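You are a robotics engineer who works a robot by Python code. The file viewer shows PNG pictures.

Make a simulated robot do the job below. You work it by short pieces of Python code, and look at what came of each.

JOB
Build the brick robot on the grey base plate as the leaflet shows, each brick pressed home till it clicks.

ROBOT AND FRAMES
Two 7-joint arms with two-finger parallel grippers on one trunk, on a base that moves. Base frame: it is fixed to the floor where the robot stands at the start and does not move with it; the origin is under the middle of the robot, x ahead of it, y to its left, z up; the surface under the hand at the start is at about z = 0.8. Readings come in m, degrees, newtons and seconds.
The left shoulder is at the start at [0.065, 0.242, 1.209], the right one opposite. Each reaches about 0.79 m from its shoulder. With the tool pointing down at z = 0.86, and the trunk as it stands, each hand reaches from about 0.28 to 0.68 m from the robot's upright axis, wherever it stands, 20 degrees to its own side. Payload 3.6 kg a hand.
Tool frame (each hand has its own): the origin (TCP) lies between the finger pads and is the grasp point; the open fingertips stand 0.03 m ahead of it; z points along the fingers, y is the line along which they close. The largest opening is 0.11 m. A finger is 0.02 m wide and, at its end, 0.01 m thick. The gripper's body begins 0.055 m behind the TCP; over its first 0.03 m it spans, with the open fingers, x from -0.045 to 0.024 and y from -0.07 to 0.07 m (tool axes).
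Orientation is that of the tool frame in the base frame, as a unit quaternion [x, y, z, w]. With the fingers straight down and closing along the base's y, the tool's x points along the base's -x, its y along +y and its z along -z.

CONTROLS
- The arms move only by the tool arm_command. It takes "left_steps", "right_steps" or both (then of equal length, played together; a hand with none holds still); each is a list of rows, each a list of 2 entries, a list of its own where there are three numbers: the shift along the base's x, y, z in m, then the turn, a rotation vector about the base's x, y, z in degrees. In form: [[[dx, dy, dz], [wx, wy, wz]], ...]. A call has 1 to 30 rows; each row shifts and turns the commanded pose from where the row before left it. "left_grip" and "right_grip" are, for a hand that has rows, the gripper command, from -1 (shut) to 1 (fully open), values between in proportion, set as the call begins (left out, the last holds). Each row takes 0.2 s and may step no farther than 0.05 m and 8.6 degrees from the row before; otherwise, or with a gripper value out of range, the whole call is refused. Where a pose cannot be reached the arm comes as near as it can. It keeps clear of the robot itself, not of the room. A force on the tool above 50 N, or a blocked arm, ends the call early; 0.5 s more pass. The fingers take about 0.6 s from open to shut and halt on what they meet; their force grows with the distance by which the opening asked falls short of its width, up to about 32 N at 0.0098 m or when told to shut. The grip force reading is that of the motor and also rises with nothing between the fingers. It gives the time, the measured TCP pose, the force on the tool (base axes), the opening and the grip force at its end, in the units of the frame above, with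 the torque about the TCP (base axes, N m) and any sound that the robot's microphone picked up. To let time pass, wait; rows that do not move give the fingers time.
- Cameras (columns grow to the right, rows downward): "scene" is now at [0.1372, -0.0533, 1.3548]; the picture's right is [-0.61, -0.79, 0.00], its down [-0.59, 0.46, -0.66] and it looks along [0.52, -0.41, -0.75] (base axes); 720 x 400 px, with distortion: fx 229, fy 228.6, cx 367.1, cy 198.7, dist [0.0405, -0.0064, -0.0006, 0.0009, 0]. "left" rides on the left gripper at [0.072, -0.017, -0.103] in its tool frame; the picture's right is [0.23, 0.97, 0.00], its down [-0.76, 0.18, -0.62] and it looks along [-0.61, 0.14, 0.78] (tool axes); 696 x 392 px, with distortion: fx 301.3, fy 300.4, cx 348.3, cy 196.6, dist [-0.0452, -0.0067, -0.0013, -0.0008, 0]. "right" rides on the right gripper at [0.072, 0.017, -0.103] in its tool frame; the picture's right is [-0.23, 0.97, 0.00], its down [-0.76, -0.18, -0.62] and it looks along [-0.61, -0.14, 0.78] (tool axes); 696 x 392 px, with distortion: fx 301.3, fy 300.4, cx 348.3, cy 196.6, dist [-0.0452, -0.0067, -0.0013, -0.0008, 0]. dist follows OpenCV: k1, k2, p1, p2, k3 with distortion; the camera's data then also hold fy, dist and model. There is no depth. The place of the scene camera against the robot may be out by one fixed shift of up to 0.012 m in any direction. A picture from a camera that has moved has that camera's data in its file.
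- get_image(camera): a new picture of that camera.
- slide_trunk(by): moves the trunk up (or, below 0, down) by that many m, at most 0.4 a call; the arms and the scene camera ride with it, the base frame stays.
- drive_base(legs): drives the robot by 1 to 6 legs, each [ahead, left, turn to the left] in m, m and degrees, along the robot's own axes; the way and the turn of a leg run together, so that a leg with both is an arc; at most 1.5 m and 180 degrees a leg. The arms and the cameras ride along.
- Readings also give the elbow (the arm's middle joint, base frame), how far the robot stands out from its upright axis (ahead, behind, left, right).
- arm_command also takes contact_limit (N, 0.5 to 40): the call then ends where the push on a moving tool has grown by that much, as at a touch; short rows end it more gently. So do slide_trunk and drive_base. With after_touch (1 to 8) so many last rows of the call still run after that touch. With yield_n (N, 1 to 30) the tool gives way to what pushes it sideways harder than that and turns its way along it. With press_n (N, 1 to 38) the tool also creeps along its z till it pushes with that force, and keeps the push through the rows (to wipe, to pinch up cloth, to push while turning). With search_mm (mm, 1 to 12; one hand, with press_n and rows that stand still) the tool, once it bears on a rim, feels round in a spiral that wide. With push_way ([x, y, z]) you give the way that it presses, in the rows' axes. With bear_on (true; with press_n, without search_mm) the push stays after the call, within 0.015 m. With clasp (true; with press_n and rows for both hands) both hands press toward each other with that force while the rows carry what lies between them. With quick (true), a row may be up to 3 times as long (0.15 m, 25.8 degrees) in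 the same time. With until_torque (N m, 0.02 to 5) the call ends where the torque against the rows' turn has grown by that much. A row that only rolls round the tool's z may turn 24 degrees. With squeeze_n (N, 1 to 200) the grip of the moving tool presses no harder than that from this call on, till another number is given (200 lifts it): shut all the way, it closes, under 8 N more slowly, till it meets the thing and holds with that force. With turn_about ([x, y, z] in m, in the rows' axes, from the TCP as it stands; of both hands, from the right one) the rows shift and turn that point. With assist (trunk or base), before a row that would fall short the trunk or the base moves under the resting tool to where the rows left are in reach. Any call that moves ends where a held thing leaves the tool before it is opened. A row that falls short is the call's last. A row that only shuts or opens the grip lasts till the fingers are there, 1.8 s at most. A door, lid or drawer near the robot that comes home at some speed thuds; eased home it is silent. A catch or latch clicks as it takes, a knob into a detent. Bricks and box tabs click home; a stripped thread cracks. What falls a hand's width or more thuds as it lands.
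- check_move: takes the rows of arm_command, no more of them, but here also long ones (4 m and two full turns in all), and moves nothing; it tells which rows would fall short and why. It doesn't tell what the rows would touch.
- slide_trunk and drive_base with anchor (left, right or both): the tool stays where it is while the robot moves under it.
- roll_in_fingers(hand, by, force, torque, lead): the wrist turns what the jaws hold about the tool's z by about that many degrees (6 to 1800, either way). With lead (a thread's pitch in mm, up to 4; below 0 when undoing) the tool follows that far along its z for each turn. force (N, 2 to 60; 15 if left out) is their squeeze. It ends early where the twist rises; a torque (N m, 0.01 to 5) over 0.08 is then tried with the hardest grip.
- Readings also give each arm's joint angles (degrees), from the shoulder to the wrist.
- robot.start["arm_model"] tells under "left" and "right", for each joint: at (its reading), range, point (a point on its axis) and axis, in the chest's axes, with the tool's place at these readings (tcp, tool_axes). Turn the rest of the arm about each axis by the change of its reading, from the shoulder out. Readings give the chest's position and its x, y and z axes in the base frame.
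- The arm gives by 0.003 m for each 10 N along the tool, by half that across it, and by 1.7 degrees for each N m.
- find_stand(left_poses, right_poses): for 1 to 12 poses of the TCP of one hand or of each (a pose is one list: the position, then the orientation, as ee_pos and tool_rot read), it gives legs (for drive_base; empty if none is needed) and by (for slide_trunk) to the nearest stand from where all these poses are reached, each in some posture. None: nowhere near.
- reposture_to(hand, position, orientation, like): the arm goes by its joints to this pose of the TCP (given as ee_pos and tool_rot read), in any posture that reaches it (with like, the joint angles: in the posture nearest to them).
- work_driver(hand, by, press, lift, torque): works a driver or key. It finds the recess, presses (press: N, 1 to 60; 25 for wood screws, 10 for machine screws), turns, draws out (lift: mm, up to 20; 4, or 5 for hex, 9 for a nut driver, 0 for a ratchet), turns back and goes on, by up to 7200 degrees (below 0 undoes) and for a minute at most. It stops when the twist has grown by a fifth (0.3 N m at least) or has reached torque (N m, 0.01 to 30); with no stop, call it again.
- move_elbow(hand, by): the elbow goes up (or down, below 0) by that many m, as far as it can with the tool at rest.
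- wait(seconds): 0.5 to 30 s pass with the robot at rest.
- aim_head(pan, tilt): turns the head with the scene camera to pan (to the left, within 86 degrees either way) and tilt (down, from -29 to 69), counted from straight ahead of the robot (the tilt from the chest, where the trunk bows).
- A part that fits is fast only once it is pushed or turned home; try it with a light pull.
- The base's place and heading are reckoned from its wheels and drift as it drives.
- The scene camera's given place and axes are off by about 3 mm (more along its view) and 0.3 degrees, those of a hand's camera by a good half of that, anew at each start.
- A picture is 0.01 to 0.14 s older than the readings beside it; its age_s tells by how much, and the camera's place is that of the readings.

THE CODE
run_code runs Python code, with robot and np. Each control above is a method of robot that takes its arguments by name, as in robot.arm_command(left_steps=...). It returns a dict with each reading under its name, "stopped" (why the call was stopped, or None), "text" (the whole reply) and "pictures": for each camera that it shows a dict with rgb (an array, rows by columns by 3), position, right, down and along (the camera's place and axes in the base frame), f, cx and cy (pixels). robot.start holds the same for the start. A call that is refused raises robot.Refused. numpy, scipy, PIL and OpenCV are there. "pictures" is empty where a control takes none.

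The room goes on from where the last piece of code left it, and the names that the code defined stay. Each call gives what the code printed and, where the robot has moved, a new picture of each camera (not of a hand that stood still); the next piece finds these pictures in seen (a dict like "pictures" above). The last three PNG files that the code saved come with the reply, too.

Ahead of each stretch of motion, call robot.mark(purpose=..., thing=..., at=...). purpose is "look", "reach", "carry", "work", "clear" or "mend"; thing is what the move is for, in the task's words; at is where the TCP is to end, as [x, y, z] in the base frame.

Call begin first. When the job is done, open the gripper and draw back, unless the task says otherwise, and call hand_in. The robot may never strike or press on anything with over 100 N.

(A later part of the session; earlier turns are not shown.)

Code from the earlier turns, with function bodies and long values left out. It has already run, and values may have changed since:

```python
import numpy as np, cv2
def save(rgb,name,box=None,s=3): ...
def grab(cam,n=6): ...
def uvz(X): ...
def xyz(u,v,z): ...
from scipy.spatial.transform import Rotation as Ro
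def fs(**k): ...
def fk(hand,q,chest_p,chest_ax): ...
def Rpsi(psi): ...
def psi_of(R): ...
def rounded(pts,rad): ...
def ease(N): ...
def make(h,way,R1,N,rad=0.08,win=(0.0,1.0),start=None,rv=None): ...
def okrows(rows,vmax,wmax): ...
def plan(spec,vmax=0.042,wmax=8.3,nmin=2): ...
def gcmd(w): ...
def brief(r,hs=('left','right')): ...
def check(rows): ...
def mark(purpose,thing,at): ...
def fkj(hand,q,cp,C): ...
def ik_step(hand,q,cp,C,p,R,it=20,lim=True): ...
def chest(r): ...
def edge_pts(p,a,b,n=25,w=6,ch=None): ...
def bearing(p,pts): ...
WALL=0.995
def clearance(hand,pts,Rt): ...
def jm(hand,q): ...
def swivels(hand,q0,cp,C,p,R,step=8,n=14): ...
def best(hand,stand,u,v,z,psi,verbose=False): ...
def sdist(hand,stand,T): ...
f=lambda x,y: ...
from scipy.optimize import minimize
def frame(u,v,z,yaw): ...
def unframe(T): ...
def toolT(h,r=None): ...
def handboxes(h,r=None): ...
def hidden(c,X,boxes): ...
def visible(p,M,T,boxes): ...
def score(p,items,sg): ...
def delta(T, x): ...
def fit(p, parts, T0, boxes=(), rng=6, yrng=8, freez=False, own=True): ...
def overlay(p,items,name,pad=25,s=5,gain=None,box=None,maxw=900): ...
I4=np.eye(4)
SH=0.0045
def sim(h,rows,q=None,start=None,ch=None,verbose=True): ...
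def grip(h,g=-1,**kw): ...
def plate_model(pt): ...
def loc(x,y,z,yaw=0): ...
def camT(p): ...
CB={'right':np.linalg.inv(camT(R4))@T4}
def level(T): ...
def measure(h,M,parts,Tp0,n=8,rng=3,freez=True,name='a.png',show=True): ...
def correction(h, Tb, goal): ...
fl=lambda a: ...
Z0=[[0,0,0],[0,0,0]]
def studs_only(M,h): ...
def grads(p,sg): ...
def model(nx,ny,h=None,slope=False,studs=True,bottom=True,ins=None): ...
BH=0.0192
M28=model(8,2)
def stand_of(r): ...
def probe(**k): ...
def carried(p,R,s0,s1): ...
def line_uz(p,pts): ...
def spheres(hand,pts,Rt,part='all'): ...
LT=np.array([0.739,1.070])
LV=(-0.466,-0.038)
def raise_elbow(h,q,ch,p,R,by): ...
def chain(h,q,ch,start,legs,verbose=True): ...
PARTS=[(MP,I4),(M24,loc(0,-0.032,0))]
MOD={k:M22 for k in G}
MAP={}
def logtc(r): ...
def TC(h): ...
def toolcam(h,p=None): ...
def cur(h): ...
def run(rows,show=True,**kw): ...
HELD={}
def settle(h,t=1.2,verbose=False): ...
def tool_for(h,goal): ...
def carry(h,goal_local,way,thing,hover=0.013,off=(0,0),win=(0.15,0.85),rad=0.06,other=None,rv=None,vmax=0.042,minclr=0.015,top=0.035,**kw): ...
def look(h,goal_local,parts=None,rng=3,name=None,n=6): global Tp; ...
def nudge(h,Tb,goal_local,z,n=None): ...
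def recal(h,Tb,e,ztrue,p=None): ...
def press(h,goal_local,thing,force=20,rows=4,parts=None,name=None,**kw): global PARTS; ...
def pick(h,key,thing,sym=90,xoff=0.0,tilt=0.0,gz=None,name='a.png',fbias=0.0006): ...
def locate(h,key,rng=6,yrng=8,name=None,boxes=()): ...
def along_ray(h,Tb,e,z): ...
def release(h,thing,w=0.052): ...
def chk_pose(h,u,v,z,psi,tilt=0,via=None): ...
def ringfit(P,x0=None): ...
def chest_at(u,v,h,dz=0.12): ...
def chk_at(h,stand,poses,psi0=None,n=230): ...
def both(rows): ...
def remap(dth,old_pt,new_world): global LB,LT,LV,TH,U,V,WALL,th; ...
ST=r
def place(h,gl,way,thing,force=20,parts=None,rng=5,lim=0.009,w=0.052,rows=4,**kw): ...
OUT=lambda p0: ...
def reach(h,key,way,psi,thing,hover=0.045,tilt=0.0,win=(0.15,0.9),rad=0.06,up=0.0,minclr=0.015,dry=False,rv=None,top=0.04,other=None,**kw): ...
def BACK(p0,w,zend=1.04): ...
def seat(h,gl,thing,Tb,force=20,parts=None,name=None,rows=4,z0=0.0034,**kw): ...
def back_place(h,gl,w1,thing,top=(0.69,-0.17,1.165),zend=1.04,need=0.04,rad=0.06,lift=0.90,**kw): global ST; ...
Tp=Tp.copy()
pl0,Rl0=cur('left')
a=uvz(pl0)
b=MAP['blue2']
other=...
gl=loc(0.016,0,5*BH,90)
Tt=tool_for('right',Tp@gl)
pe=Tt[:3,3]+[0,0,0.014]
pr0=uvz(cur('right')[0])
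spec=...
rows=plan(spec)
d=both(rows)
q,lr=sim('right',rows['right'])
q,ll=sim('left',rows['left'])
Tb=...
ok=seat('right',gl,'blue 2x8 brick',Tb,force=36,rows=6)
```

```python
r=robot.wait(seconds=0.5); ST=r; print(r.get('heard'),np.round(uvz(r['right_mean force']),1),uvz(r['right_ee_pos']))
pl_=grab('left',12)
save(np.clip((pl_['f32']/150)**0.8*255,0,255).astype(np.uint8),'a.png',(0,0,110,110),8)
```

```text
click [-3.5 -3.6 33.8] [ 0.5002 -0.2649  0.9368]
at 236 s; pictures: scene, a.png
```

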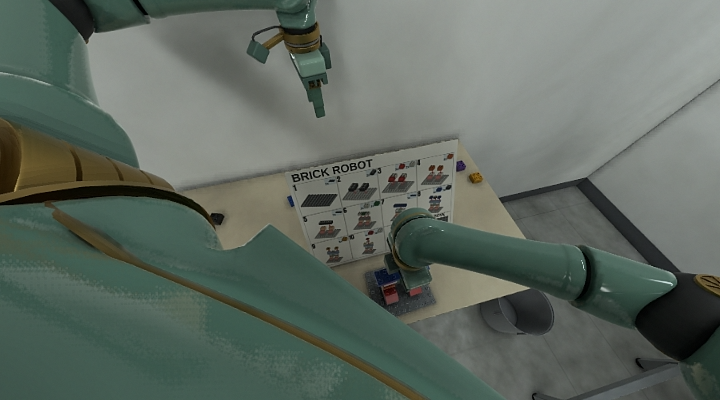

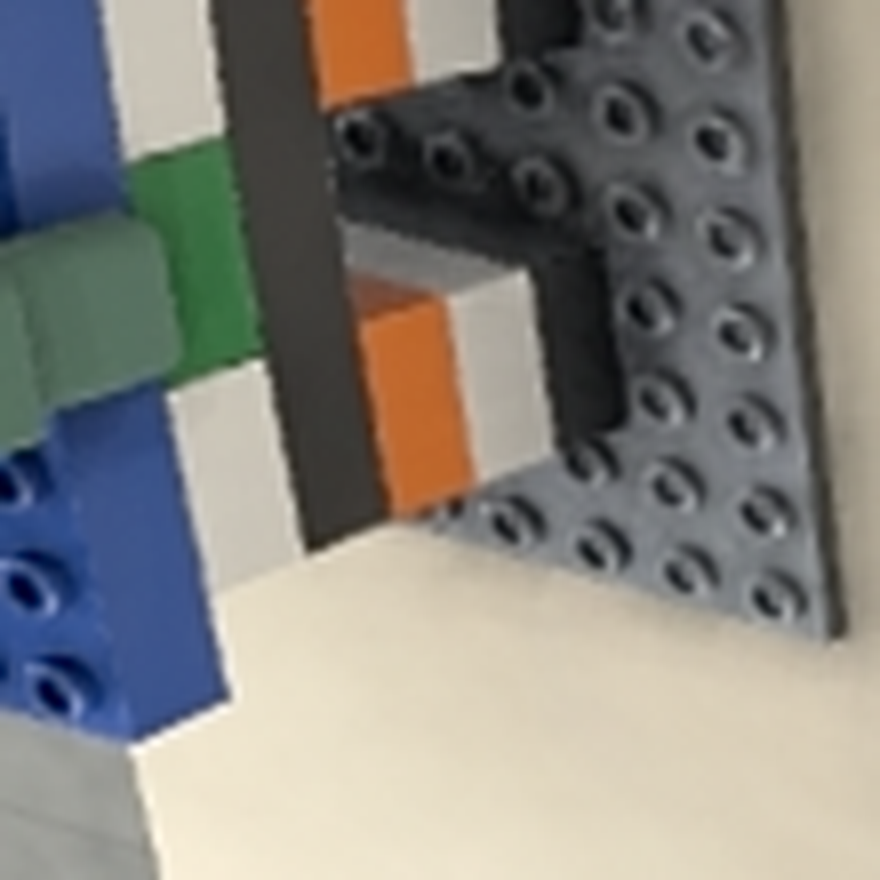

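```python
c0=robot.get_image(camera='right')['pictures']['right']['position']
r=run({'right':[[[0,0,-0.002],[0,0,0]],Z0]}); settle('right')
Tb,e,yaw=look('right',gl,rng=0,n=10)
PARTS=PARTS+[(M28,gl)]
release('right','blue 2x8 brick')
p=grab('right',8); T_,s,it=fit(p,PARTS,Tp,handboxes('right'),rng=0,freez=True); print(unframe(T_),s); overlay(p,it,'a.png',s=4,maxw=800,box=(230,0,490,260))
```

```text
t 236.6 right [ 0.5003 -0.2649  0.9367] psi 92.2 gap 0.0304 F [-3.8 -4.7 39.3] q [66, 0, -106, 99, 89, -96, -7] elb [ 0.325 -0.485  1.19 ]
  off goal (u,v,z) mm [ 0.57 -0.21  1.02] yaw 0.33 | slip [ 0.01 -0.11] -0.1 | scores 0.75 0.68 plate [ 0.486  -0.2657  0.8043  1.608 ] tilt [-0.31 -0.01]
unloaded F [0.6 0.3 3. ] opened 0.0524 [ 0.5016 -0.2641  0.9365]
[ 0.4866 -0.2663  0.805   1.6803] 0.7236229837426609
at 238 s; pictures: scene, right, a.png
```

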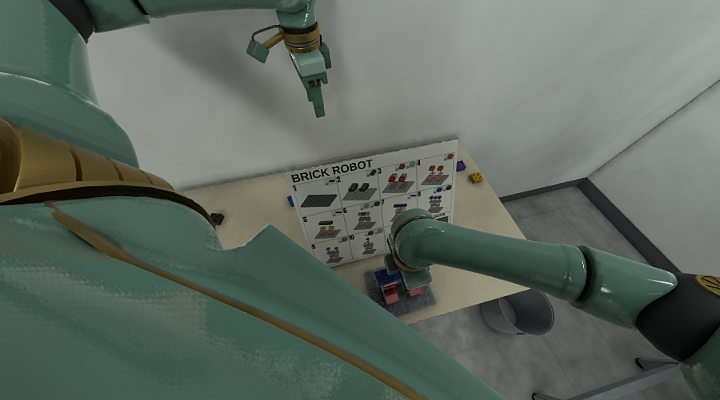

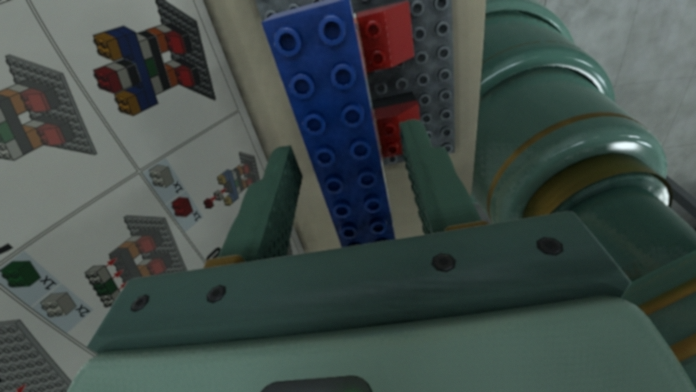

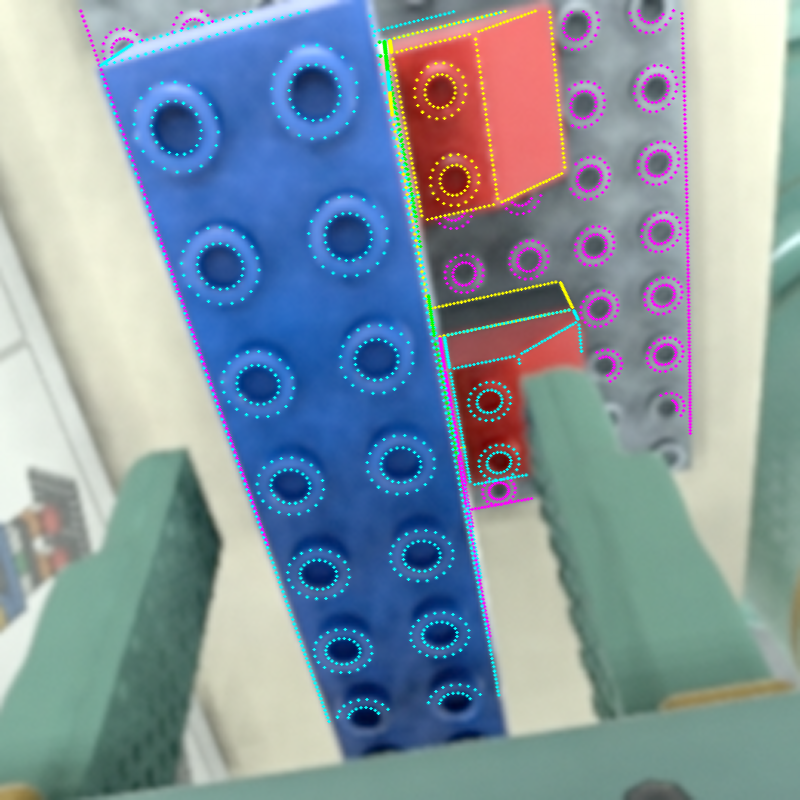

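```python
Tp=T_.copy(); Tp=frame(0.4842,-0.2645,0.8075,2.15)
pr0,Rr0=cur('right'); a=uvz(pr0); y=MAP['yelN']; print(y)
other={'right':dict(way=[xyz(a[0],a[1]-0.005,0.99),xyz(y[0],y[1]+0.06,0.975),xyz(y[0],y[1],0.93),xyz(y[0],y[1],0.882)],R1=Rpsi(y[3]+90),win=(0.2,0.9),rad=0.04,start=(pr0,Rr0))}
ok=reach('left','blue2',[],MAP['blue2'][3]-90,'blue 2x2 brick',other=other,minclr=0.03,top=0.06)
if ok and locate('left','blue2'): ok=pick('left','blue2','blue 2x2 brick',fbias=0.001,name='b.png')
else: ok=False
locate('right','yelN',rng=9,name='c.png')
```

```text
[ 0.4916 -0.5443  0.7998 25.2168]
sim left leaflet 0.065 (row 5) wall 0.046 err 0.0000 jm 32 [  68.   52. -115.   71.  102.  -51.    5.] elb [0.7928 0.0263 1.2358]
sim right leaflet 0.092 (row 10) wall 0.422 err 0.0000 jm 24 [ 62.  22. -92.  73.  90. -83. -86.] elb [ 0.2241 -0.5444  1.183 ]
13 rows: every row is in reach
arms apart 0.275
t 240.5 left [ 0.88   -0.1532  0.8783] psi -81.8 gap 0.0515 F [ 0.6  0.1 -0.2] q [75, 57, -116, 79, 101, -55, 9] elb [0.803 0.047 1.266]
t 240.5 right [ 0.4931 -0.5423  0.883 ] psi 115.5 gap 0.0524 F [0.3 0.1 0.4] q [62, 21, -92, 73, 90, -83, -85] elb [ 0.224 -0.548  1.184]
blue2 [ 0.8778 -0.1554  0.802   7.8978] score 0.81 moved [-0.3 -0.3  0.  -0.4]
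4 rows: every row is in reach
t 241.7 left [ 0.8781 -0.1574  0.8366] psi -81.7 gap 0.0515 F [0.2 0.1 0.1] q [68, 51, -115, 71, 102, -51, 4] elb [0.792 0.026 1.235]
gap 0.0306 held, in tool mm [ 1.3 -1.6 36. ] yaw to tool -0.24 score 0.70 z: free 0.8028 tcp 0.8033 used 0.8021
yelN [ 0.4892 -0.5433  0.7995 25.0135] score 0.87 moved [-2.4  1.   0.  -0.2]
at 243 s; pictures: scene, right, left, b.png, c.png
```

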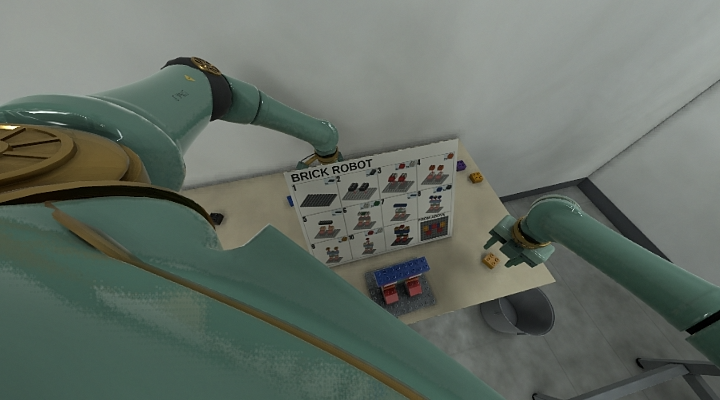

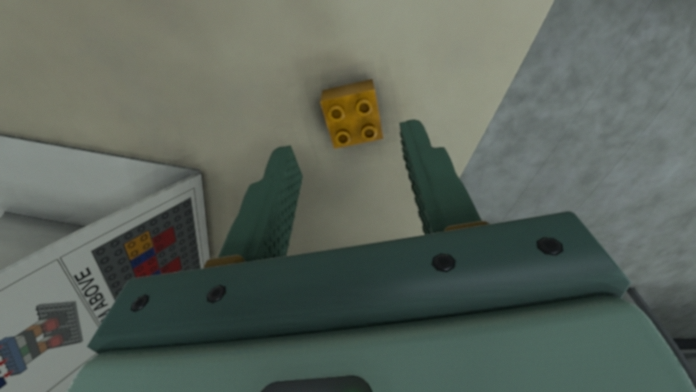

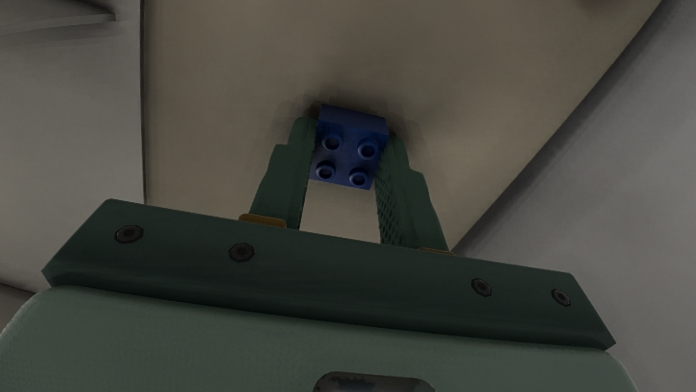

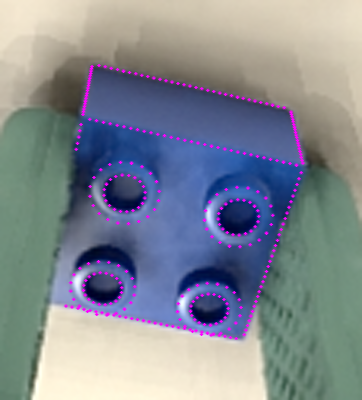

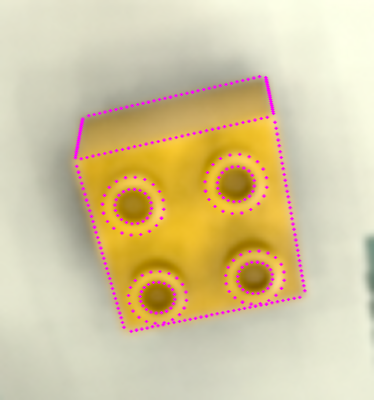

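```python
def press(h,goal_local,thing,force=20,rows=4,parts=None,name=None,**kw):
    global PARTS,ST
    r=run({h:[Z0]*rows},press_n=force,**kw); heard=r.get('heard')
    settle(h); Tb,e,yaw=look(h,goal_local,parts,rng=0,name=name)
    if not heard and e[2]<0.0025:
        ST=robot.wait(seconds=0.5); heard=ST.get('heard'); print('   after waiting:',heard)
    if heard and 'click' in str(heard) and abs(e[2])<0.0015:
        PARTS=PARTS+[(MOD[HELD[h]],goal_local)]; print('HOME',HELD[h]); return True
    print('NOT HOME'); return False
gl=loc(0.016,-0.048,6*BH,-90); p0=uvz(cur('left')[0])
ok=place('left',gl,[(p0[0],p0[1],0.90),(0.872,-0.165,1.165),(0.66,-0.27,1.165),(0.53,-0.31,1.06)],'blue 2x2 brick',force=18,win=(0.3,0.9),hover=0.013,minclr=0.03,rad=0.07)
```

```text
sim left leaflet 0.057 (row 12) wall 0.045 err 0.0000 jm 19 [  87.   13. -118.  114.   94.  -78.   90.] elb [ 0.7288 -0.1826  1.2883]
21 rows: every row is in reach
t 247.2 left [ 0.5048 -0.3127  0.9674] psi -87.6 gap 0.0304 F [-0.6  0.3 -0.2] q [86, 13, -118, 113, 92, -77, 90] elb [ 0.73  -0.179  1.284]
  off goal (u,v,z) mm [-0.1   2.17 10.13] yaw 0.01 | slip [0.06 0.03] 0.4 | scores 1.00 0.77 plate [ 0.4851 -0.2646  0.8076  2.2154] tilt [-0.    0.15]
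  off goal (u,v,z) mm [-0.47  0.41  4.18] yaw 0.00 | slip [0.06 0.03] 0.4 | scores 0.94 0.74 plate [ 0.485  -0.2639  0.8085  2.1731] tilt [0.   0.11]
    F [-0.   0.1  0.7]
    slide [ 0.8 -0.7  0. ] 0.0
  off goal (u,v,z) mm [0.05 0.39 3.48] yaw -0.04 | slip [0.06 0.03] 0.4 | scores 0.96 0.75 plate [ 0.4855 -0.2664  0.8078  2.2925] tilt [0.13 0.09]
    F [-1.3  0.4  3.4]
t 249.9 left [ 0.5052 -0.314   0.9583] psi -87.6 gap 0.0304 F [ 0.5  2.7 15.9] q [84, 13, -118, 112, 91, -77, 89] elb [ 0.728 -0.181  1.278]
   STOPPED: None HEARD: click
  off goal (u,v,z) mm [0.04 0.28 0.3 ] yaw 0.05 | slip [0.06 0.03] 0.4 | scores 0.96 0.75 plate [ 0.4846 -0.2657  0.8093  2.1702] tilt [-0.02 -0.02]
HOME blue2
unloaded F [ 1.4 -1.5  0.8] opened 0.0523 [ 0.5055 -0.3141  0.9579]
at 251 s; pictures: scene, left, a.png
```

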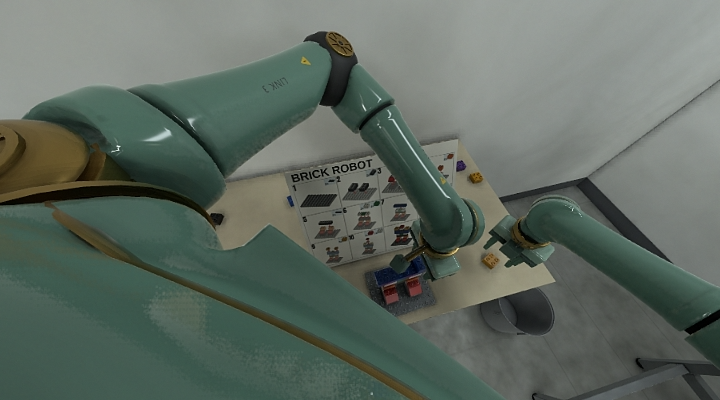

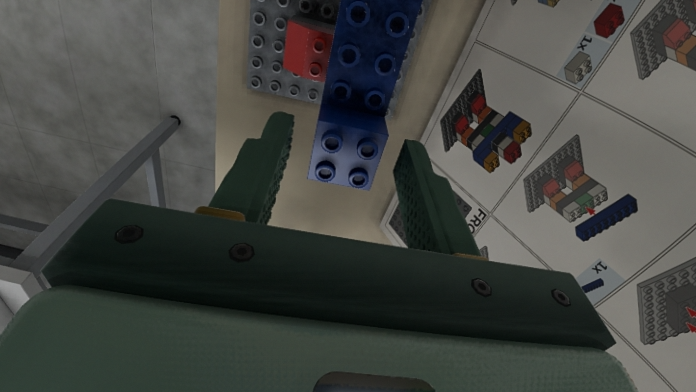

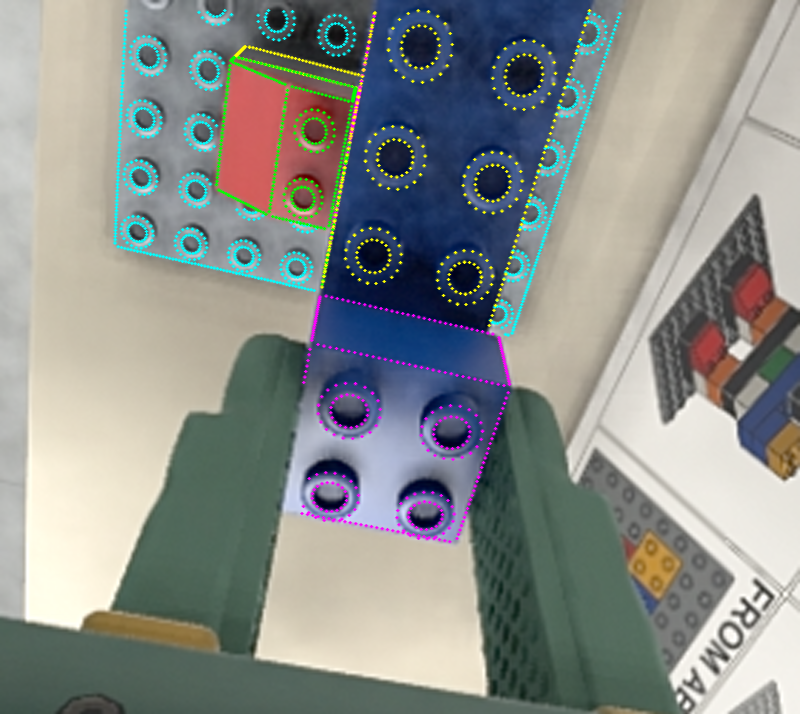

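```python
p0=uvz(cur('left')[0])
ok=reach('left','blk22',[(p0[0]+0.003,p0[1],1.02),(0.58,-0.27,1.10),(0.69,-0.17,1.16),(0.81,0.02,1.14),(0.835,0.20,1.0)],MAP['blk22'][3]-180,'black 2x2 brick',rad=0.07,minclr=0.025)
if ok and locate('left','blk22'): ok=pick('left','blk22','black 2x2 brick',fbias=0.0004,name='b.png')
```

```text
sim left leaflet 0.043 (row 11) wall 0.093 err 0.0000 jm 1 [ 145.  146. -139.   80.   76.  -88.  -75.] elb [0.5567 0.2482 1.1254]
26 rows: every row is in reach
t 256.3 left [0.8307 0.2274 0.8791] psi -109.8 gap 0.0523 F [-0.6 -0.6 -0.2] q [131, 137, -139, 87, 85, -83, -68] elb [0.571 0.283 1.178]
blk22 [ 0.8315  0.2279  0.802  69.6922] score 0.96 moved [ 3.2 -1.6  0.  -0.6]
4 rows: every row is in reach
t 257.5 left [0.8316 0.2276 0.8349] psi -110.3 gap 0.0523 F [-0.1 -0.3  0.6] q [139, 138, -146, 78, 80, -78, -74] elb [0.577 0.265 1.158]
gap 0.0304 held, in tool mm [-0.3 -1.6 33.7] yaw to tool 0.05 score 0.76 z: free 0.8030 tcp 0.8031 used 0.8025
at 258 s; pictures: scene, left, b.png
```

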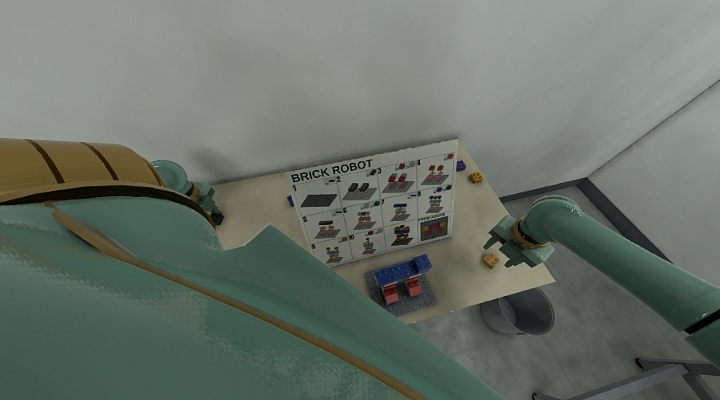

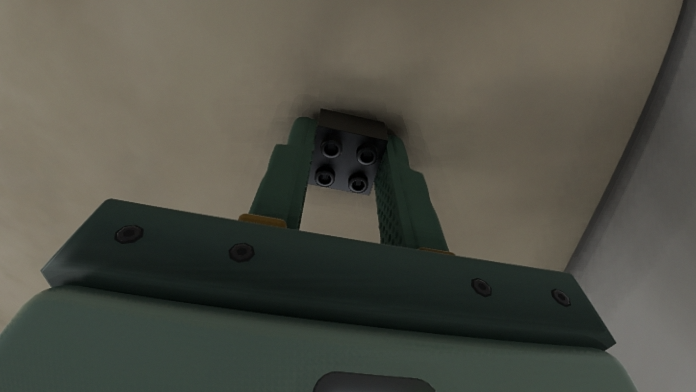

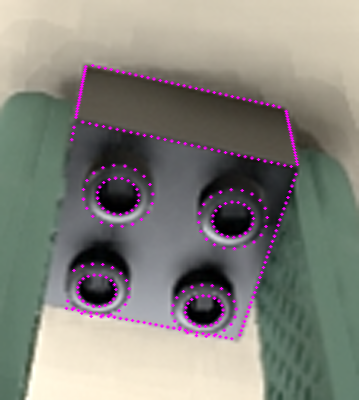

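```python
gl=loc(0.016,0,6*BH,-90)
ok=back_place('left',gl,[(0.835,0.20,1.01),(0.81,0.02,1.15)],'black 2x2 brick',rad=0.07,force=18)
```

```text
sim left leaflet 0.051 (row 12) wall 0.092 err 0.0000 jm 2 [  99.   69.  -92.  137.  130. -111.   57.] elb [0.7984 0.0987 1.3485]
17 rows: every row is in reach
t 261.9 left [ 0.6877 -0.1678  1.1645] psi -96.9 gap 0.0304 F [-0.2  0.8 -0.9] q [101, 69, -93, 137, 130, -110, 57] elb [0.8   0.101 1.35 ]
clearance on the way down 0.060
sim left leaflet 0.060 (row 0) wall 0.130 err 0.0000 jm 6 [  75.   23. -109.  124.   89.  -95.   97.] elb [ 0.75   -0.1305  1.2292]
10 rows: every row is in reach
t 264.4 left [ 0.5037 -0.2685  0.9696] psi -87.6 gap 0.0304 F [-1.4  0.   0. ] q [72, 23, -107, 123, 89, -95, 96] elb [ 0.749 -0.124  1.222]
  off goal (u,v,z) mm [ 1.9 -2.9 13.7] yaw 0.21 | slip [ 0.1 -0. ] -0.0 | scores 0.94 0.80 plate [ 0.4856 -0.2657  0.8078  2.2198] tilt [0.05 0.07]
  off goal (u,v,z) mm [-2.21  0.35  4.71] yaw 0.12 | slip [0.16 0.01] -0.0 | scores 0.91 0.82 plate [ 0.4852 -0.265   0.8086  2.196 ] tilt [0.04 0.12]
    F [0.4 0.4 0.9]
    slide [ 2.65 -0.42  0.  ] 0.0
  off goal (u,v,z) mm [-0.09  0.35  3.86] yaw 0.10 | slip [ 0.1  -0.01] 0.2 | scores 0.94 0.75 plate [ 0.4857 -0.2654  0.8078  2.3127] tilt [0.19 0.05]
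    F [-0.6  0.6  0.3]
t 266.8 left [ 0.5017 -0.2651  0.9566] psi -87.6 gap 0.0304 F [ 0.6  2.8 16.1] q [71, 23, -108, 122, 86, -94, 95] elb [ 0.747 -0.121  1.214]
   STOPPED: None HEARD: click
  off goal (u,v,z) mm [-0.12  0.3   0.4 ] yaw -0.04 | slip [ 0.12 -0.  ] 0.1 | scores 0.95 0.78 plate [ 0.4845 -0.2656  0.8077  2.3747] tilt [0.06 0.11]
HOME blk22
unloaded F [0.  0.  0.2] opened 0.0522 [ 0.5038 -0.2644  0.9564]
at 268 s; pictures: scene, left, a.png
```

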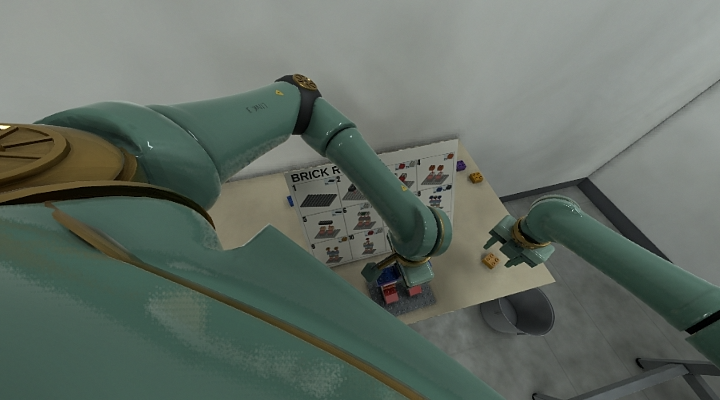

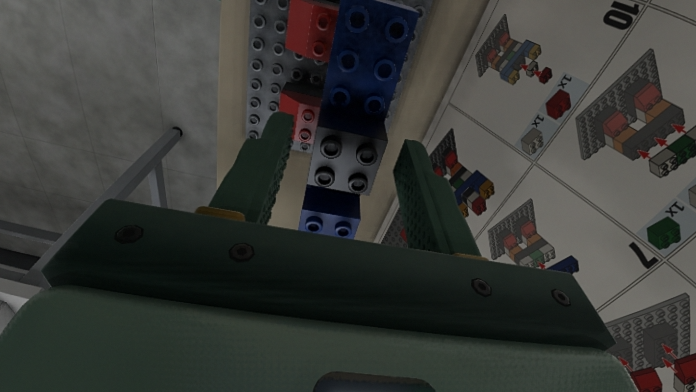

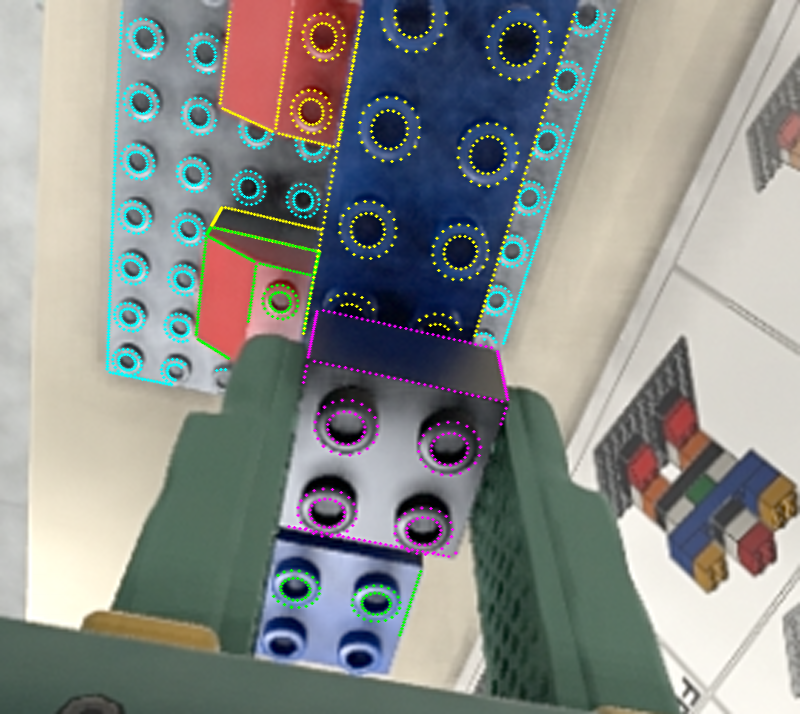

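```python
p0=uvz(cur('left')[0])
ok=reach('left','blue1',[(p0[0]+0.003,p0[1],1.02),(0.58,-0.25,1.10),(0.69,-0.17,1.165),(0.855,-0.03,1.15),(0.855,-0.012,0.96)],MAP['blue1'][3]-90,'blue 2x2 brick',rad=0.07,minclr=0.03,top=0.02)
if ok and locate('left','blue1'): ok=pick('left','blue1','blue 2x2 brick',fbias=0.001,name='b.png')
else: ok=False
if ok:
    gl=loc(0.016,0.048,6*BH,-90)
    ok=back_place('left',gl,[(0.855,-0.015,0.97),(0.855,-0.04,1.165)],'blue 2x2 brick',rad=0.07,force=18,lift=0.885)
```

```text
sim left leaflet 0.048 (row 16) wall 0.069 err 0.0000 jm 6 [  71.   72. -128.   91.   86.  -38.   12.] elb [0.7836 0.1283 1.2733]
23 rows: every row is in reach
t 272.6 left [ 0.8371 -0.0149  0.8792] psi -77.3 gap 0.0522 F [ 0.9 -0.6  0.6] q [74, 78, -122, 99, 86, -48, 14] elb [0.775 0.16  1.291]
blue1 [ 0.839  -0.0148  0.802  13.7003] score 0.92 moved [ 0.5 -1.3  0.   0.8]
4 rows: every row is in reach
t 273.9 left [ 0.8421 -0.0146  0.8367] psi -76.3 gap 0.0522 F [-0.6 -0.4 -0.3] q [67, 72, -122, 90, 85, -39, 12] elb [0.782 0.134 1.269]
gap 0.0305 held, in tool mm [-0.3 -1.7 35.1] yaw to tool 0.18 score 0.80 z: free 0.8017 tcp 0.8016 used 0.8012
sim left leaflet 0.046 (row 4) wall 0.070 err 0.0000 jm 7 [ 101.   69.  -94.  137.  130. -110.   70.] elb [0.799  0.0976 1.3516]
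15 rows: every row is in reach
t 278.2 left [ 0.689  -0.1712  1.1645] psi -83.0 gap 0.0305 F [ 0.3 -0.3 -0.5] q [100, 69, -93, 137, 129, -110, 71] elb [0.797 0.098 1.352]
clearance on the way down 0.061
sim left leaflet 0.061 (row 0) wall 0.130 err 0.0000 jm 5 [  70.   28. -110.  133.   85.  -99.  103.] elb [ 0.7586 -0.0996  1.2154]
10 rows: every row is in reach
t 280.6 left [ 0.4989 -0.2181  0.9668] psi -87.6 gap 0.0305 F [-0.1 -0.1  0.2] q [70, 27, -111, 132, 84, -98, 103] elb [ 0.756 -0.104  1.216]
  off goal (u,v,z) mm [-2.51 -1.24 10.4 ] yaw 0.11 | slip [0.2 0. ] -0.3 | scores 1.05 0.87 plate [ 0.4871 -0.2647  0.8066  2.4091] tilt [-0.09 -0.06]
  off goal (u,v,z) mm [ 0.07 -0.03  4.86] yaw 0.06 | slip [ 0.17 -0.01] -0.2 | scores 1.00 0.83 plate [ 0.487  -0.2651  0.8081  2.4915] tilt [-0.13  0.11]
    F [-0.5 -0.4  1.2]
t 282.2 left [ 0.5008 -0.2157  0.9577] psi -87.8 gap 0.0305 F [ 1.5  1.4 16.3] q [69, 28, -111, 131, 82, -97, 101] elb [ 0.758 -0.099  1.212]
   STOPPED: None HEARD: click
  off goal (u,v,z) mm [-0.32  0.55  0.38] yaw 0.13 | slip [0.22 0.01] -0.3 | scores 0.96 0.83 plate [ 0.4875 -0.2662  0.8079  2.3628] tilt [-0.16  0.12]
HOME blue1
unloaded F [ 0.4 -0.6  2. ] opened 0.0524 [ 0.503  -0.2162  0.9569]
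at 283 s; pictures: scene, left, b.png, a.png
```

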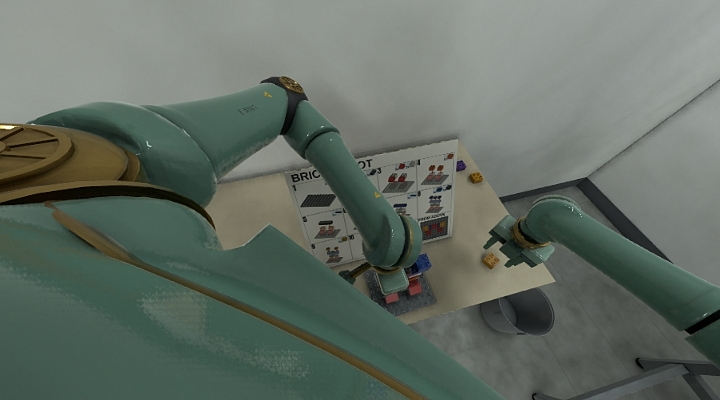

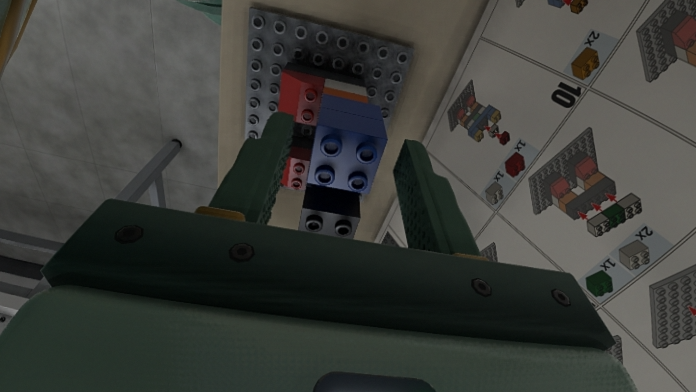

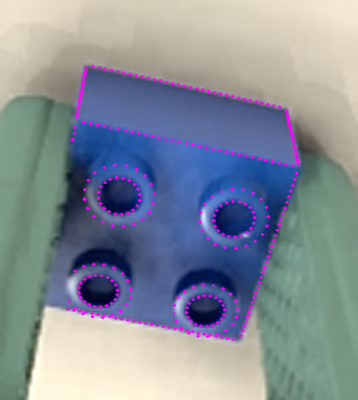

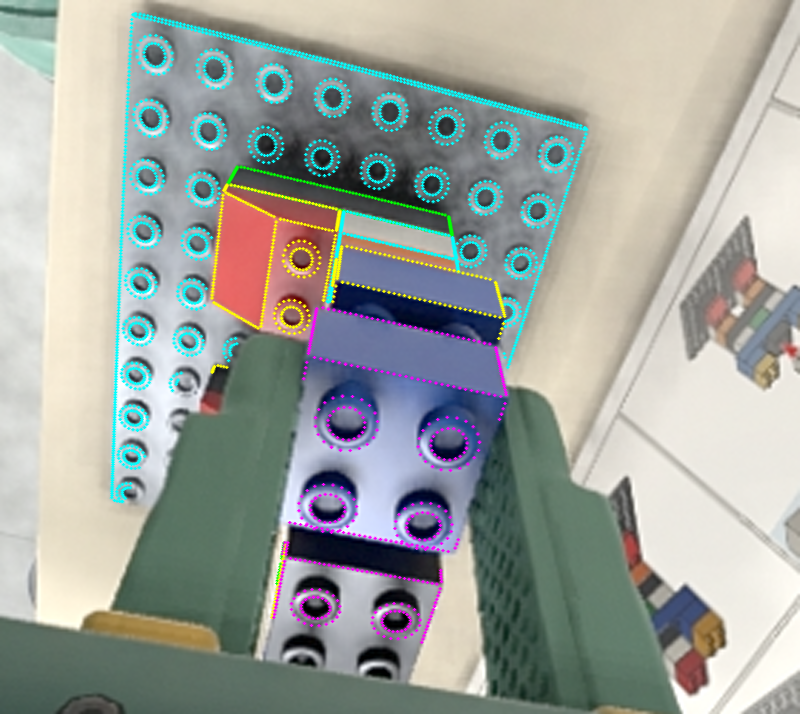

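```python
ok=locate('right','yelN') and pick('right','yelN','yellow 2x2 brick',fbias=0.0006,name='b.png')
if ok:
    TpL=Tp.copy(); u_=unframe(Tp); Tp=frame(u_[0]+0.0005,u_[1]-0.0005,0.805,u_[3]-0.3)
    pl0,Rl0=cur('left'); a=uvz(pl0); b=MAP['red']; Rr_=Rpsi(b[3]-90); hv=xyz(b[0],b[1],0.882)+Rr_.as_matrix()[:,0]*0.02; print(uvz(hv))
    other={'left':dict(way=[xyz(a[0]+0.003,a[1]-0.006,1.02),xyz(0.59,-0.23,1.10),xyz(0.70,-0.17,1.165),xyz(0.89,-0.04,1.15),hv+[0,0,0.06],hv],R1=Rr_,win=(0.25,0.8),rad=0.07,start=(pl0,Rl0))}
    gl=loc(0.016,-0.048,7*BH,90); Tt=tool_for('right',Tp@gl); pe=Tt[:3,3]+[0,0,0.014]; pr0=uvz(cur('right')[0]); print(uvz(pe),psi_of(Ro.from_matrix(Tt[:3,:3])))
    spec={'right':dict(way=[xyz(pr0[0],pr0[1],1.0),pe+[0,0,0.035],pe],R1=Ro.from_matrix(Tt[:3,:3]),win=(0.1,0.8),rad=0.09,start=cur('right')),**other}
    rows=plan(spec); ok=check(rows); d=both(rows); q,lr=sim('right',rows['right']); q,ll=sim('left',rows['left'])
    if ok and d>0.05 and lr[:,0].min()>0.02 and ll[:,0].min()>0.03 and ll[:,1].min()>0.018:
        mark('carry','yellow 2x2 brick',Tt[:3,3]); r=run(rows); settle('right')
        Tb,e,yaw=look('right',gl,rng=6,name='a.png')
```

```text
yelN [ 0.4891 -0.5433  0.7995 25.0024] score 0.87 moved [-0.  0.  0. -0.]
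4 rows: every row is in reach
t 284.3 right [ 0.4887 -0.5415  0.8394] psi 114.8 gap 0.0524 F [ 0.2 -0.3 -0.3] q [58, 18, -92, 65, 85, -76, -89] elb [ 0.232 -0.529  1.162]
gap 0.0304 held, in tool mm [-0.1 -0.5 39.3] yaw to tool -0.41 score 0.74 z: free 0.7989 tcp 0.7982 used 0.7987
[ 0.9116 -0.0223  0.882 ]
[ 0.5052 -0.314   0.9927] 92.47399494802409
21 rows: every row is in reach
arms apart 0.223
sim right leaflet 0.078 (row 0) wall 0.418 err 0.0000 jm 30 [  75.    7. -102.  106.   99.  -98.  -10.] elb [ 0.312  -0.5217  1.2352]
sim left leaflet 0.048 (row 7) wall 0.026 err 0.0000 jm 5 [  74.   73. -119.   81.  105.  -50.   31.] elb [0.7856 0.1298 1.2836]
t 289.7 right [ 0.5039 -0.3135  0.9925] psi 92.8 gap 0.0304 F [ 0.1 -0.5  0.5] q [75, 6, -102, 106, 99, -98, -10] elb [ 0.308 -0.521  1.234]
t 289.7 left [ 0.9112 -0.0247  0.8833] psi -40.7 gap 0.0524 F [-0.9  0.1  0.1] q [72, 73, -117, 81, 104, -49, 30] elb [0.783 0.128 1.282]
  off goal (u,v,z) mm [-2.36 -0.17 13.19] yaw 0.51 | slip [0.06 0.07] -0.7 | scores 0.78 0.63 plate [ 0.4889 -0.2666  0.8047  1.9102] tilt [-0.17 -0.28]
at 290 s; pictures: scene, right, left, b.png, a.png
```

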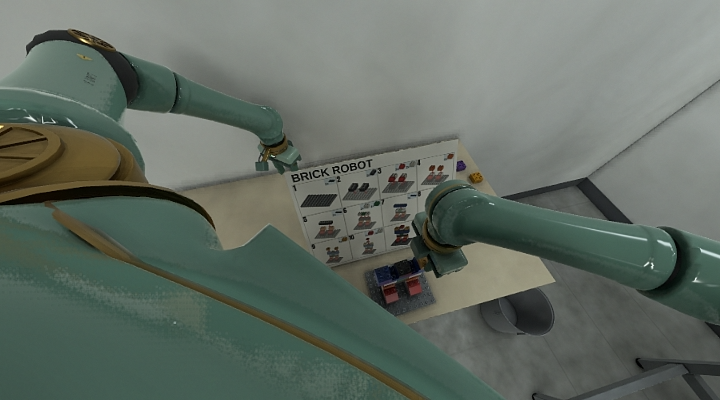

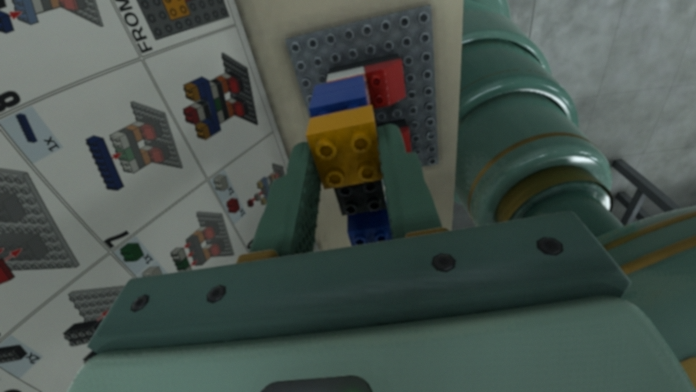

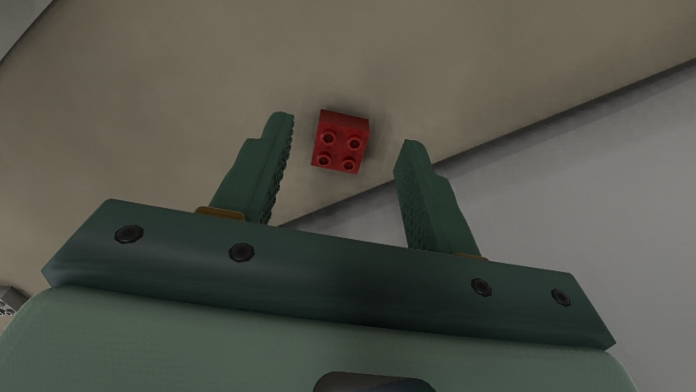

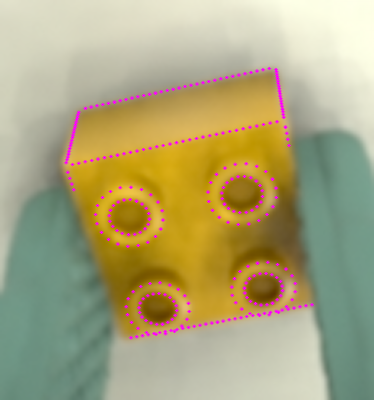

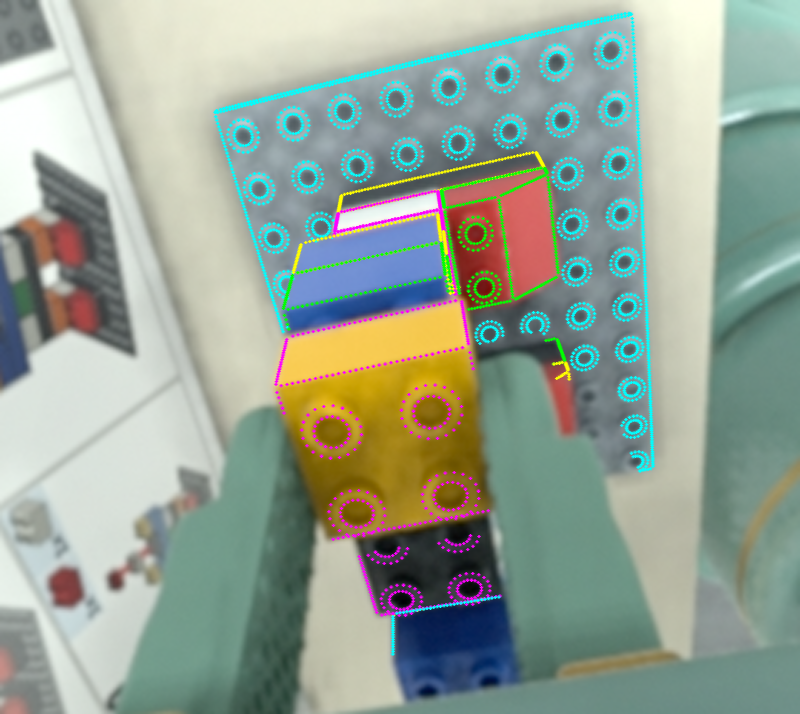

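```python
def look(h,goal_local,parts=None,rng=3,name=None,n=8):
    global Tp,Tfull
    M=MOD[HELD[h]]; p=grab(h,n); hb=handboxes(h); Tb=camT(p)@CB[h]
    Tb2,s1,itb=fit(p,[(M,I4)],Tb,hb,rng=0); slip=(np.linalg.inv(Tb)@Tb2)
    bx=hb+[(Tb,M['box'][0]-8e-4,M['box'][1]+[8e-4,8e-4,SH])]
    T1,s2,it=fit(p,PARTS,Tp,bx,rng=rng,yrng=0,freez=True)
    sel=[i for i,(Mi,Tl) in enumerate(PARTS) if i>0 and Tl[2,3]>goal_local[2,3]-2.5*BH]
    x=np.zeros(2)
    for sg in (1.2,0.8):
        f=lambda x:-score(p,[(PARTS[i][0],delta(T1,[x[0],x[1],0])@PARTS[i][1],it[i][2]) for i in sel],sg)
        x=minimize(f,x,method='Nelder-Mead',options=dict(initial_simplex=x+np.array([[0,0],[.4,0],[0,.4]]),xatol=0.01,fatol=1e-6)).x
    if np.abs(x).max()>1.3: print('  top fit rejected',x); x=np.zeros(2)
    Tp=delta(T1,[x[0],x[1],0])
    rel=np.linalg.inv(Tp@goal_local)@Tb; e=(Tp@goal_local)[:3,:3]@rel[:3,3]; yaw=np.degrees(np.arctan2(rel[1,0],rel[0,0]))
    print('  off goal mm',np.round(uvz(e)*1e3,2),'yaw %.2f'%yaw,'| top shift',np.round(x,2),'slip',np.round(slip[:2,3]*1e3,2),'| scores %.2f %.2f'%(s1,s2),'plate',unframe(T1))
    if name: overlay(p,[(M,Tb,itb[0][2])]+[(PARTS[i][0],Tp@PARTS[i][1],it[i][2]) for i in sel],name,s=4,maxw=700,box=(270,50,430,250))
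    return Tb,e,yaw
Tb,e,yaw=look('right',gl,rng=0,name='a.png')
ok=seat('right',gl,'yellow 2x2 brick',Tb,force=18)
if ok: release('right','yellow 2x2 brick')
```

```text
off goal mm [-2.36 -0.01 13.22] yaw 0.51 | top shift [ 0.01 -0.18] slip [0.06 0.07] | scores 0.79 0.64 plate [ 0.4889 -0.2666  0.8046  1.9126]
  off goal mm [ 1.12 -0.79  4.14] yaw 0.11 | top shift [ 0.12 -0.26] slip [0.09 0.04] | scores 0.76 0.64 plate [ 0.4881 -0.2679  0.8062  1.8145]
    F [-0.6  0.2  1.1]
    slide [-1.49  1.04  0.  ] 0.0
  off goal mm [0.24 0.19 3.47] yaw 0.14 | top shift [-0.22 -0.14] slip [0.08 0.1 ] | scores 0.75 0.63 plate [ 0.4877 -0.2664  0.8052  1.7019]
    F [ 0.9 -0.3  1.2]
t 292.3 right [ 0.5063 -0.3136  0.9799] psi 92.3 gap 0.0304 F [-0.9 -1.8 17.6] q [73, 6, -102, 104, 97, -97, -10] elb [ 0.309 -0.524  1.227]
   STOPPED: None HEARD: click
  off goal mm [0.29 0.36 0.09] yaw 0.18 | top shift [-0.28 -0.41] slip [0.1  0.09] | scores 0.73 0.63 plate [ 0.4892 -0.2665  0.8046  1.8222]
HOME yelN
unloaded F [ 0.9 -0.2  1.3] opened 0.0523 [ 0.5043 -0.3141  0.9795]
at 294 s; pictures: scene, right, a.png
```

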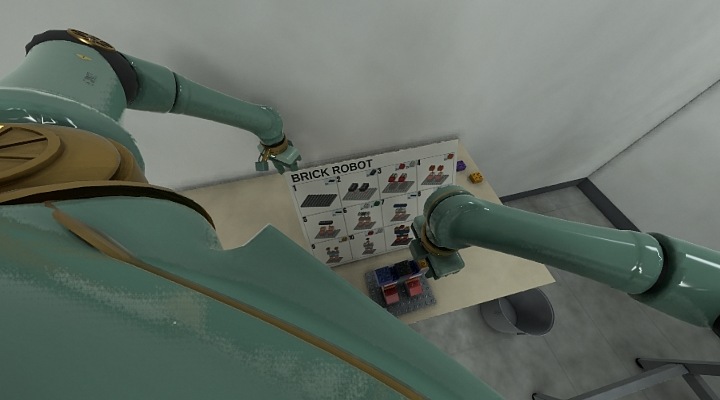

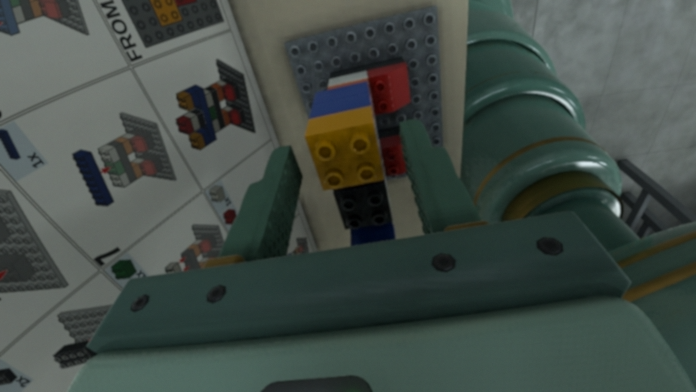

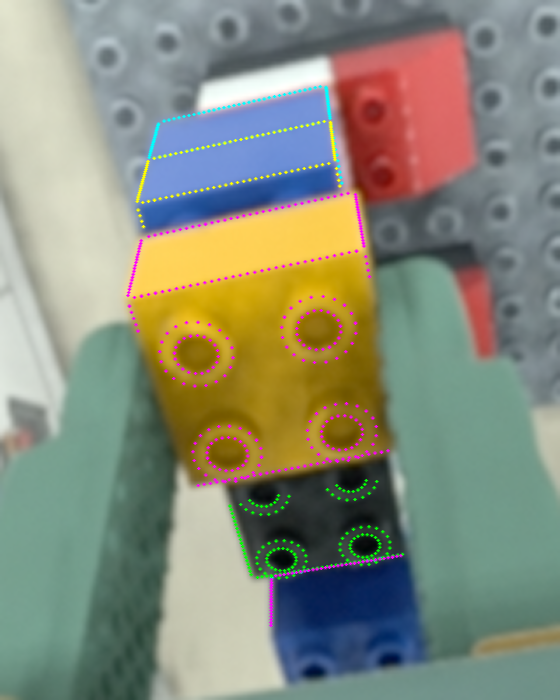

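```python
_run1=run
def run_guard(rows,show=True,**kw):
    if not any(k.endswith('_grip') for k in kw): kw['contact_limit']=5
    return _run1(rows,show,**kw)
ok=locate('left','red')
if ok:
    run=run_guard
    try: ok=pick('left','red','red 2x2 brick',fbias=0.001,xoff=-0.002,name='b.png')
    finally: run=_run1
print({k:np.round(MAP[k],3) for k in ('yelF','wh5','purple')},LT,LV,WALL)
TRc={'yelF':(0.771,-0.651,0.837,0),'wh5':(0.925,-0.49,0.837,-21),'yelL':(0.503,-0.218,1.0,92),'wh':(0.504,-0.266,1.02,92),'wh0':(0.504,-0.266,1.06,92)}
TLc={'red':(0.504,-0.266,1.0,-88)}
res=[]
for dz in (0.06,0.12):
 for u in (0.27,0.285):
  for v in np.arange(-0.38,-0.2,0.03):
    for h in range(0,55,5):
        s=(u,round(float(v),2),h,dz); d=sdist('right',s,TRc); dl=sdist('left',s,TLc)
        if min(d.values())>0.275 and max(d.values())<0.583:
            b=best('right',s,*TRc['wh5'])
            if b: res.append((s,b,d,dl))
print(len(res))
for s,b,d,dl in res:
    if s[3]==0.12: print(s,float(b[0]),b[1:],{k:round(float(x),3) for k,x in d.items()},[round(float(x),3) for x in dl.values()])
```

```text
red [ 0.925  -0.038   0.802  49.4384] score 0.93 moved [-1.7 -2.7  0.  -0.1]
5 rows: every row is in reach
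t 296.4 left [ 0.9272 -0.0364  0.8358] psi -40.7 gap 0.0524 F [-0.4 -0.6 -0.9] q [64, 64, -115, 67, 111, -45, 22] elb [0.791 0.09  1.248]
gap 0.0302 held, in tool mm [-2.  -1.5 35.6] yaw to tool 0.18 score 0.75 z: free 0.8027 tcp 0.8037 used 0.8021
{'yelF': array([ 0.771, -0.651,  0.8  , -1.203]), 'wh5': array([ 0.925, -0.49 ,  0.8  , 69.329]), 'purple': array([ 0.833, -0.619,  0.8  ,  2.162])} [0.7375 1.07  ] (np.float64(-0.4761133384608861), np.float64(-0.04811333846088605)) 0.9934755620416185
23
(0.27, -0.38, 35, 0.12) 0.084 (41, 43) {'yelF': 0.461, 'wh5': 0.579, 'yelL': 0.374, 'wh': 0.323, 'wh0': 0.31} [0.386]
(0.27, -0.38, 40, 0.12) 0.094 (50, 52) {'yelF': 0.453, 'wh5': 0.565, 'yelL': 0.358, 'wh': 0.306, 'wh0': 0.293} [0.4]
(0.27, -0.38, 45, 0.12) 0.099 (56, 58) {'yelF': 0.448, 'wh5': 0.552, 'yelL': 0.341, 'wh': 0.29, 'wh0': 0.275} [0.414]
(0.27, -0.35, 35, 0.12) 0.081 (43, 45) {'yelF': 0.468, 'wh5': 0.576, 'yelL': 0.347, 'wh': 0.296, 'wh0': 0.282} [0.395]
(0.285, -0.38, 30, 0.12) 0.085 (39, 41) {'yelF': 0.459, 'wh5': 0.582, 'yelL': 0.387, 'wh': 0.336, 'wh0': 0.324} [0.359]
(0.285, -0.38, 35, 0.12) 0.095 (49, 51) {'yelF': 0.45, 'wh5': 0.566, 'yelL': 0.371, 'wh': 0.32, 'wh0': 0.307} [0.373]
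(0.285, -0.38, 40, 0.12) 0.102 (56, 58) {'yelF': 0.443, 'wh5': 0.552, 'yelL': 0.356, 'wh': 0.304, 'wh0': 0.291} [0.387]
(0.285, -0.35, 30, 0.12) 0.081 (42, 44) {'yelF': 0.465, 'wh5': 0.578, 'yelL': 0.359, 'wh': 0.309, 'wh0': 0.295} [0.369]
(0.285, -0.35, 35, 0.12) 0.091 (50, 52) {'yelF': 0.457, 'wh5': 0.563, 'yelL': 0.344, 'wh': 0.293, 'wh0': 0.279} [0.382]
at 297 s; pictures: scene, left, b.png
```

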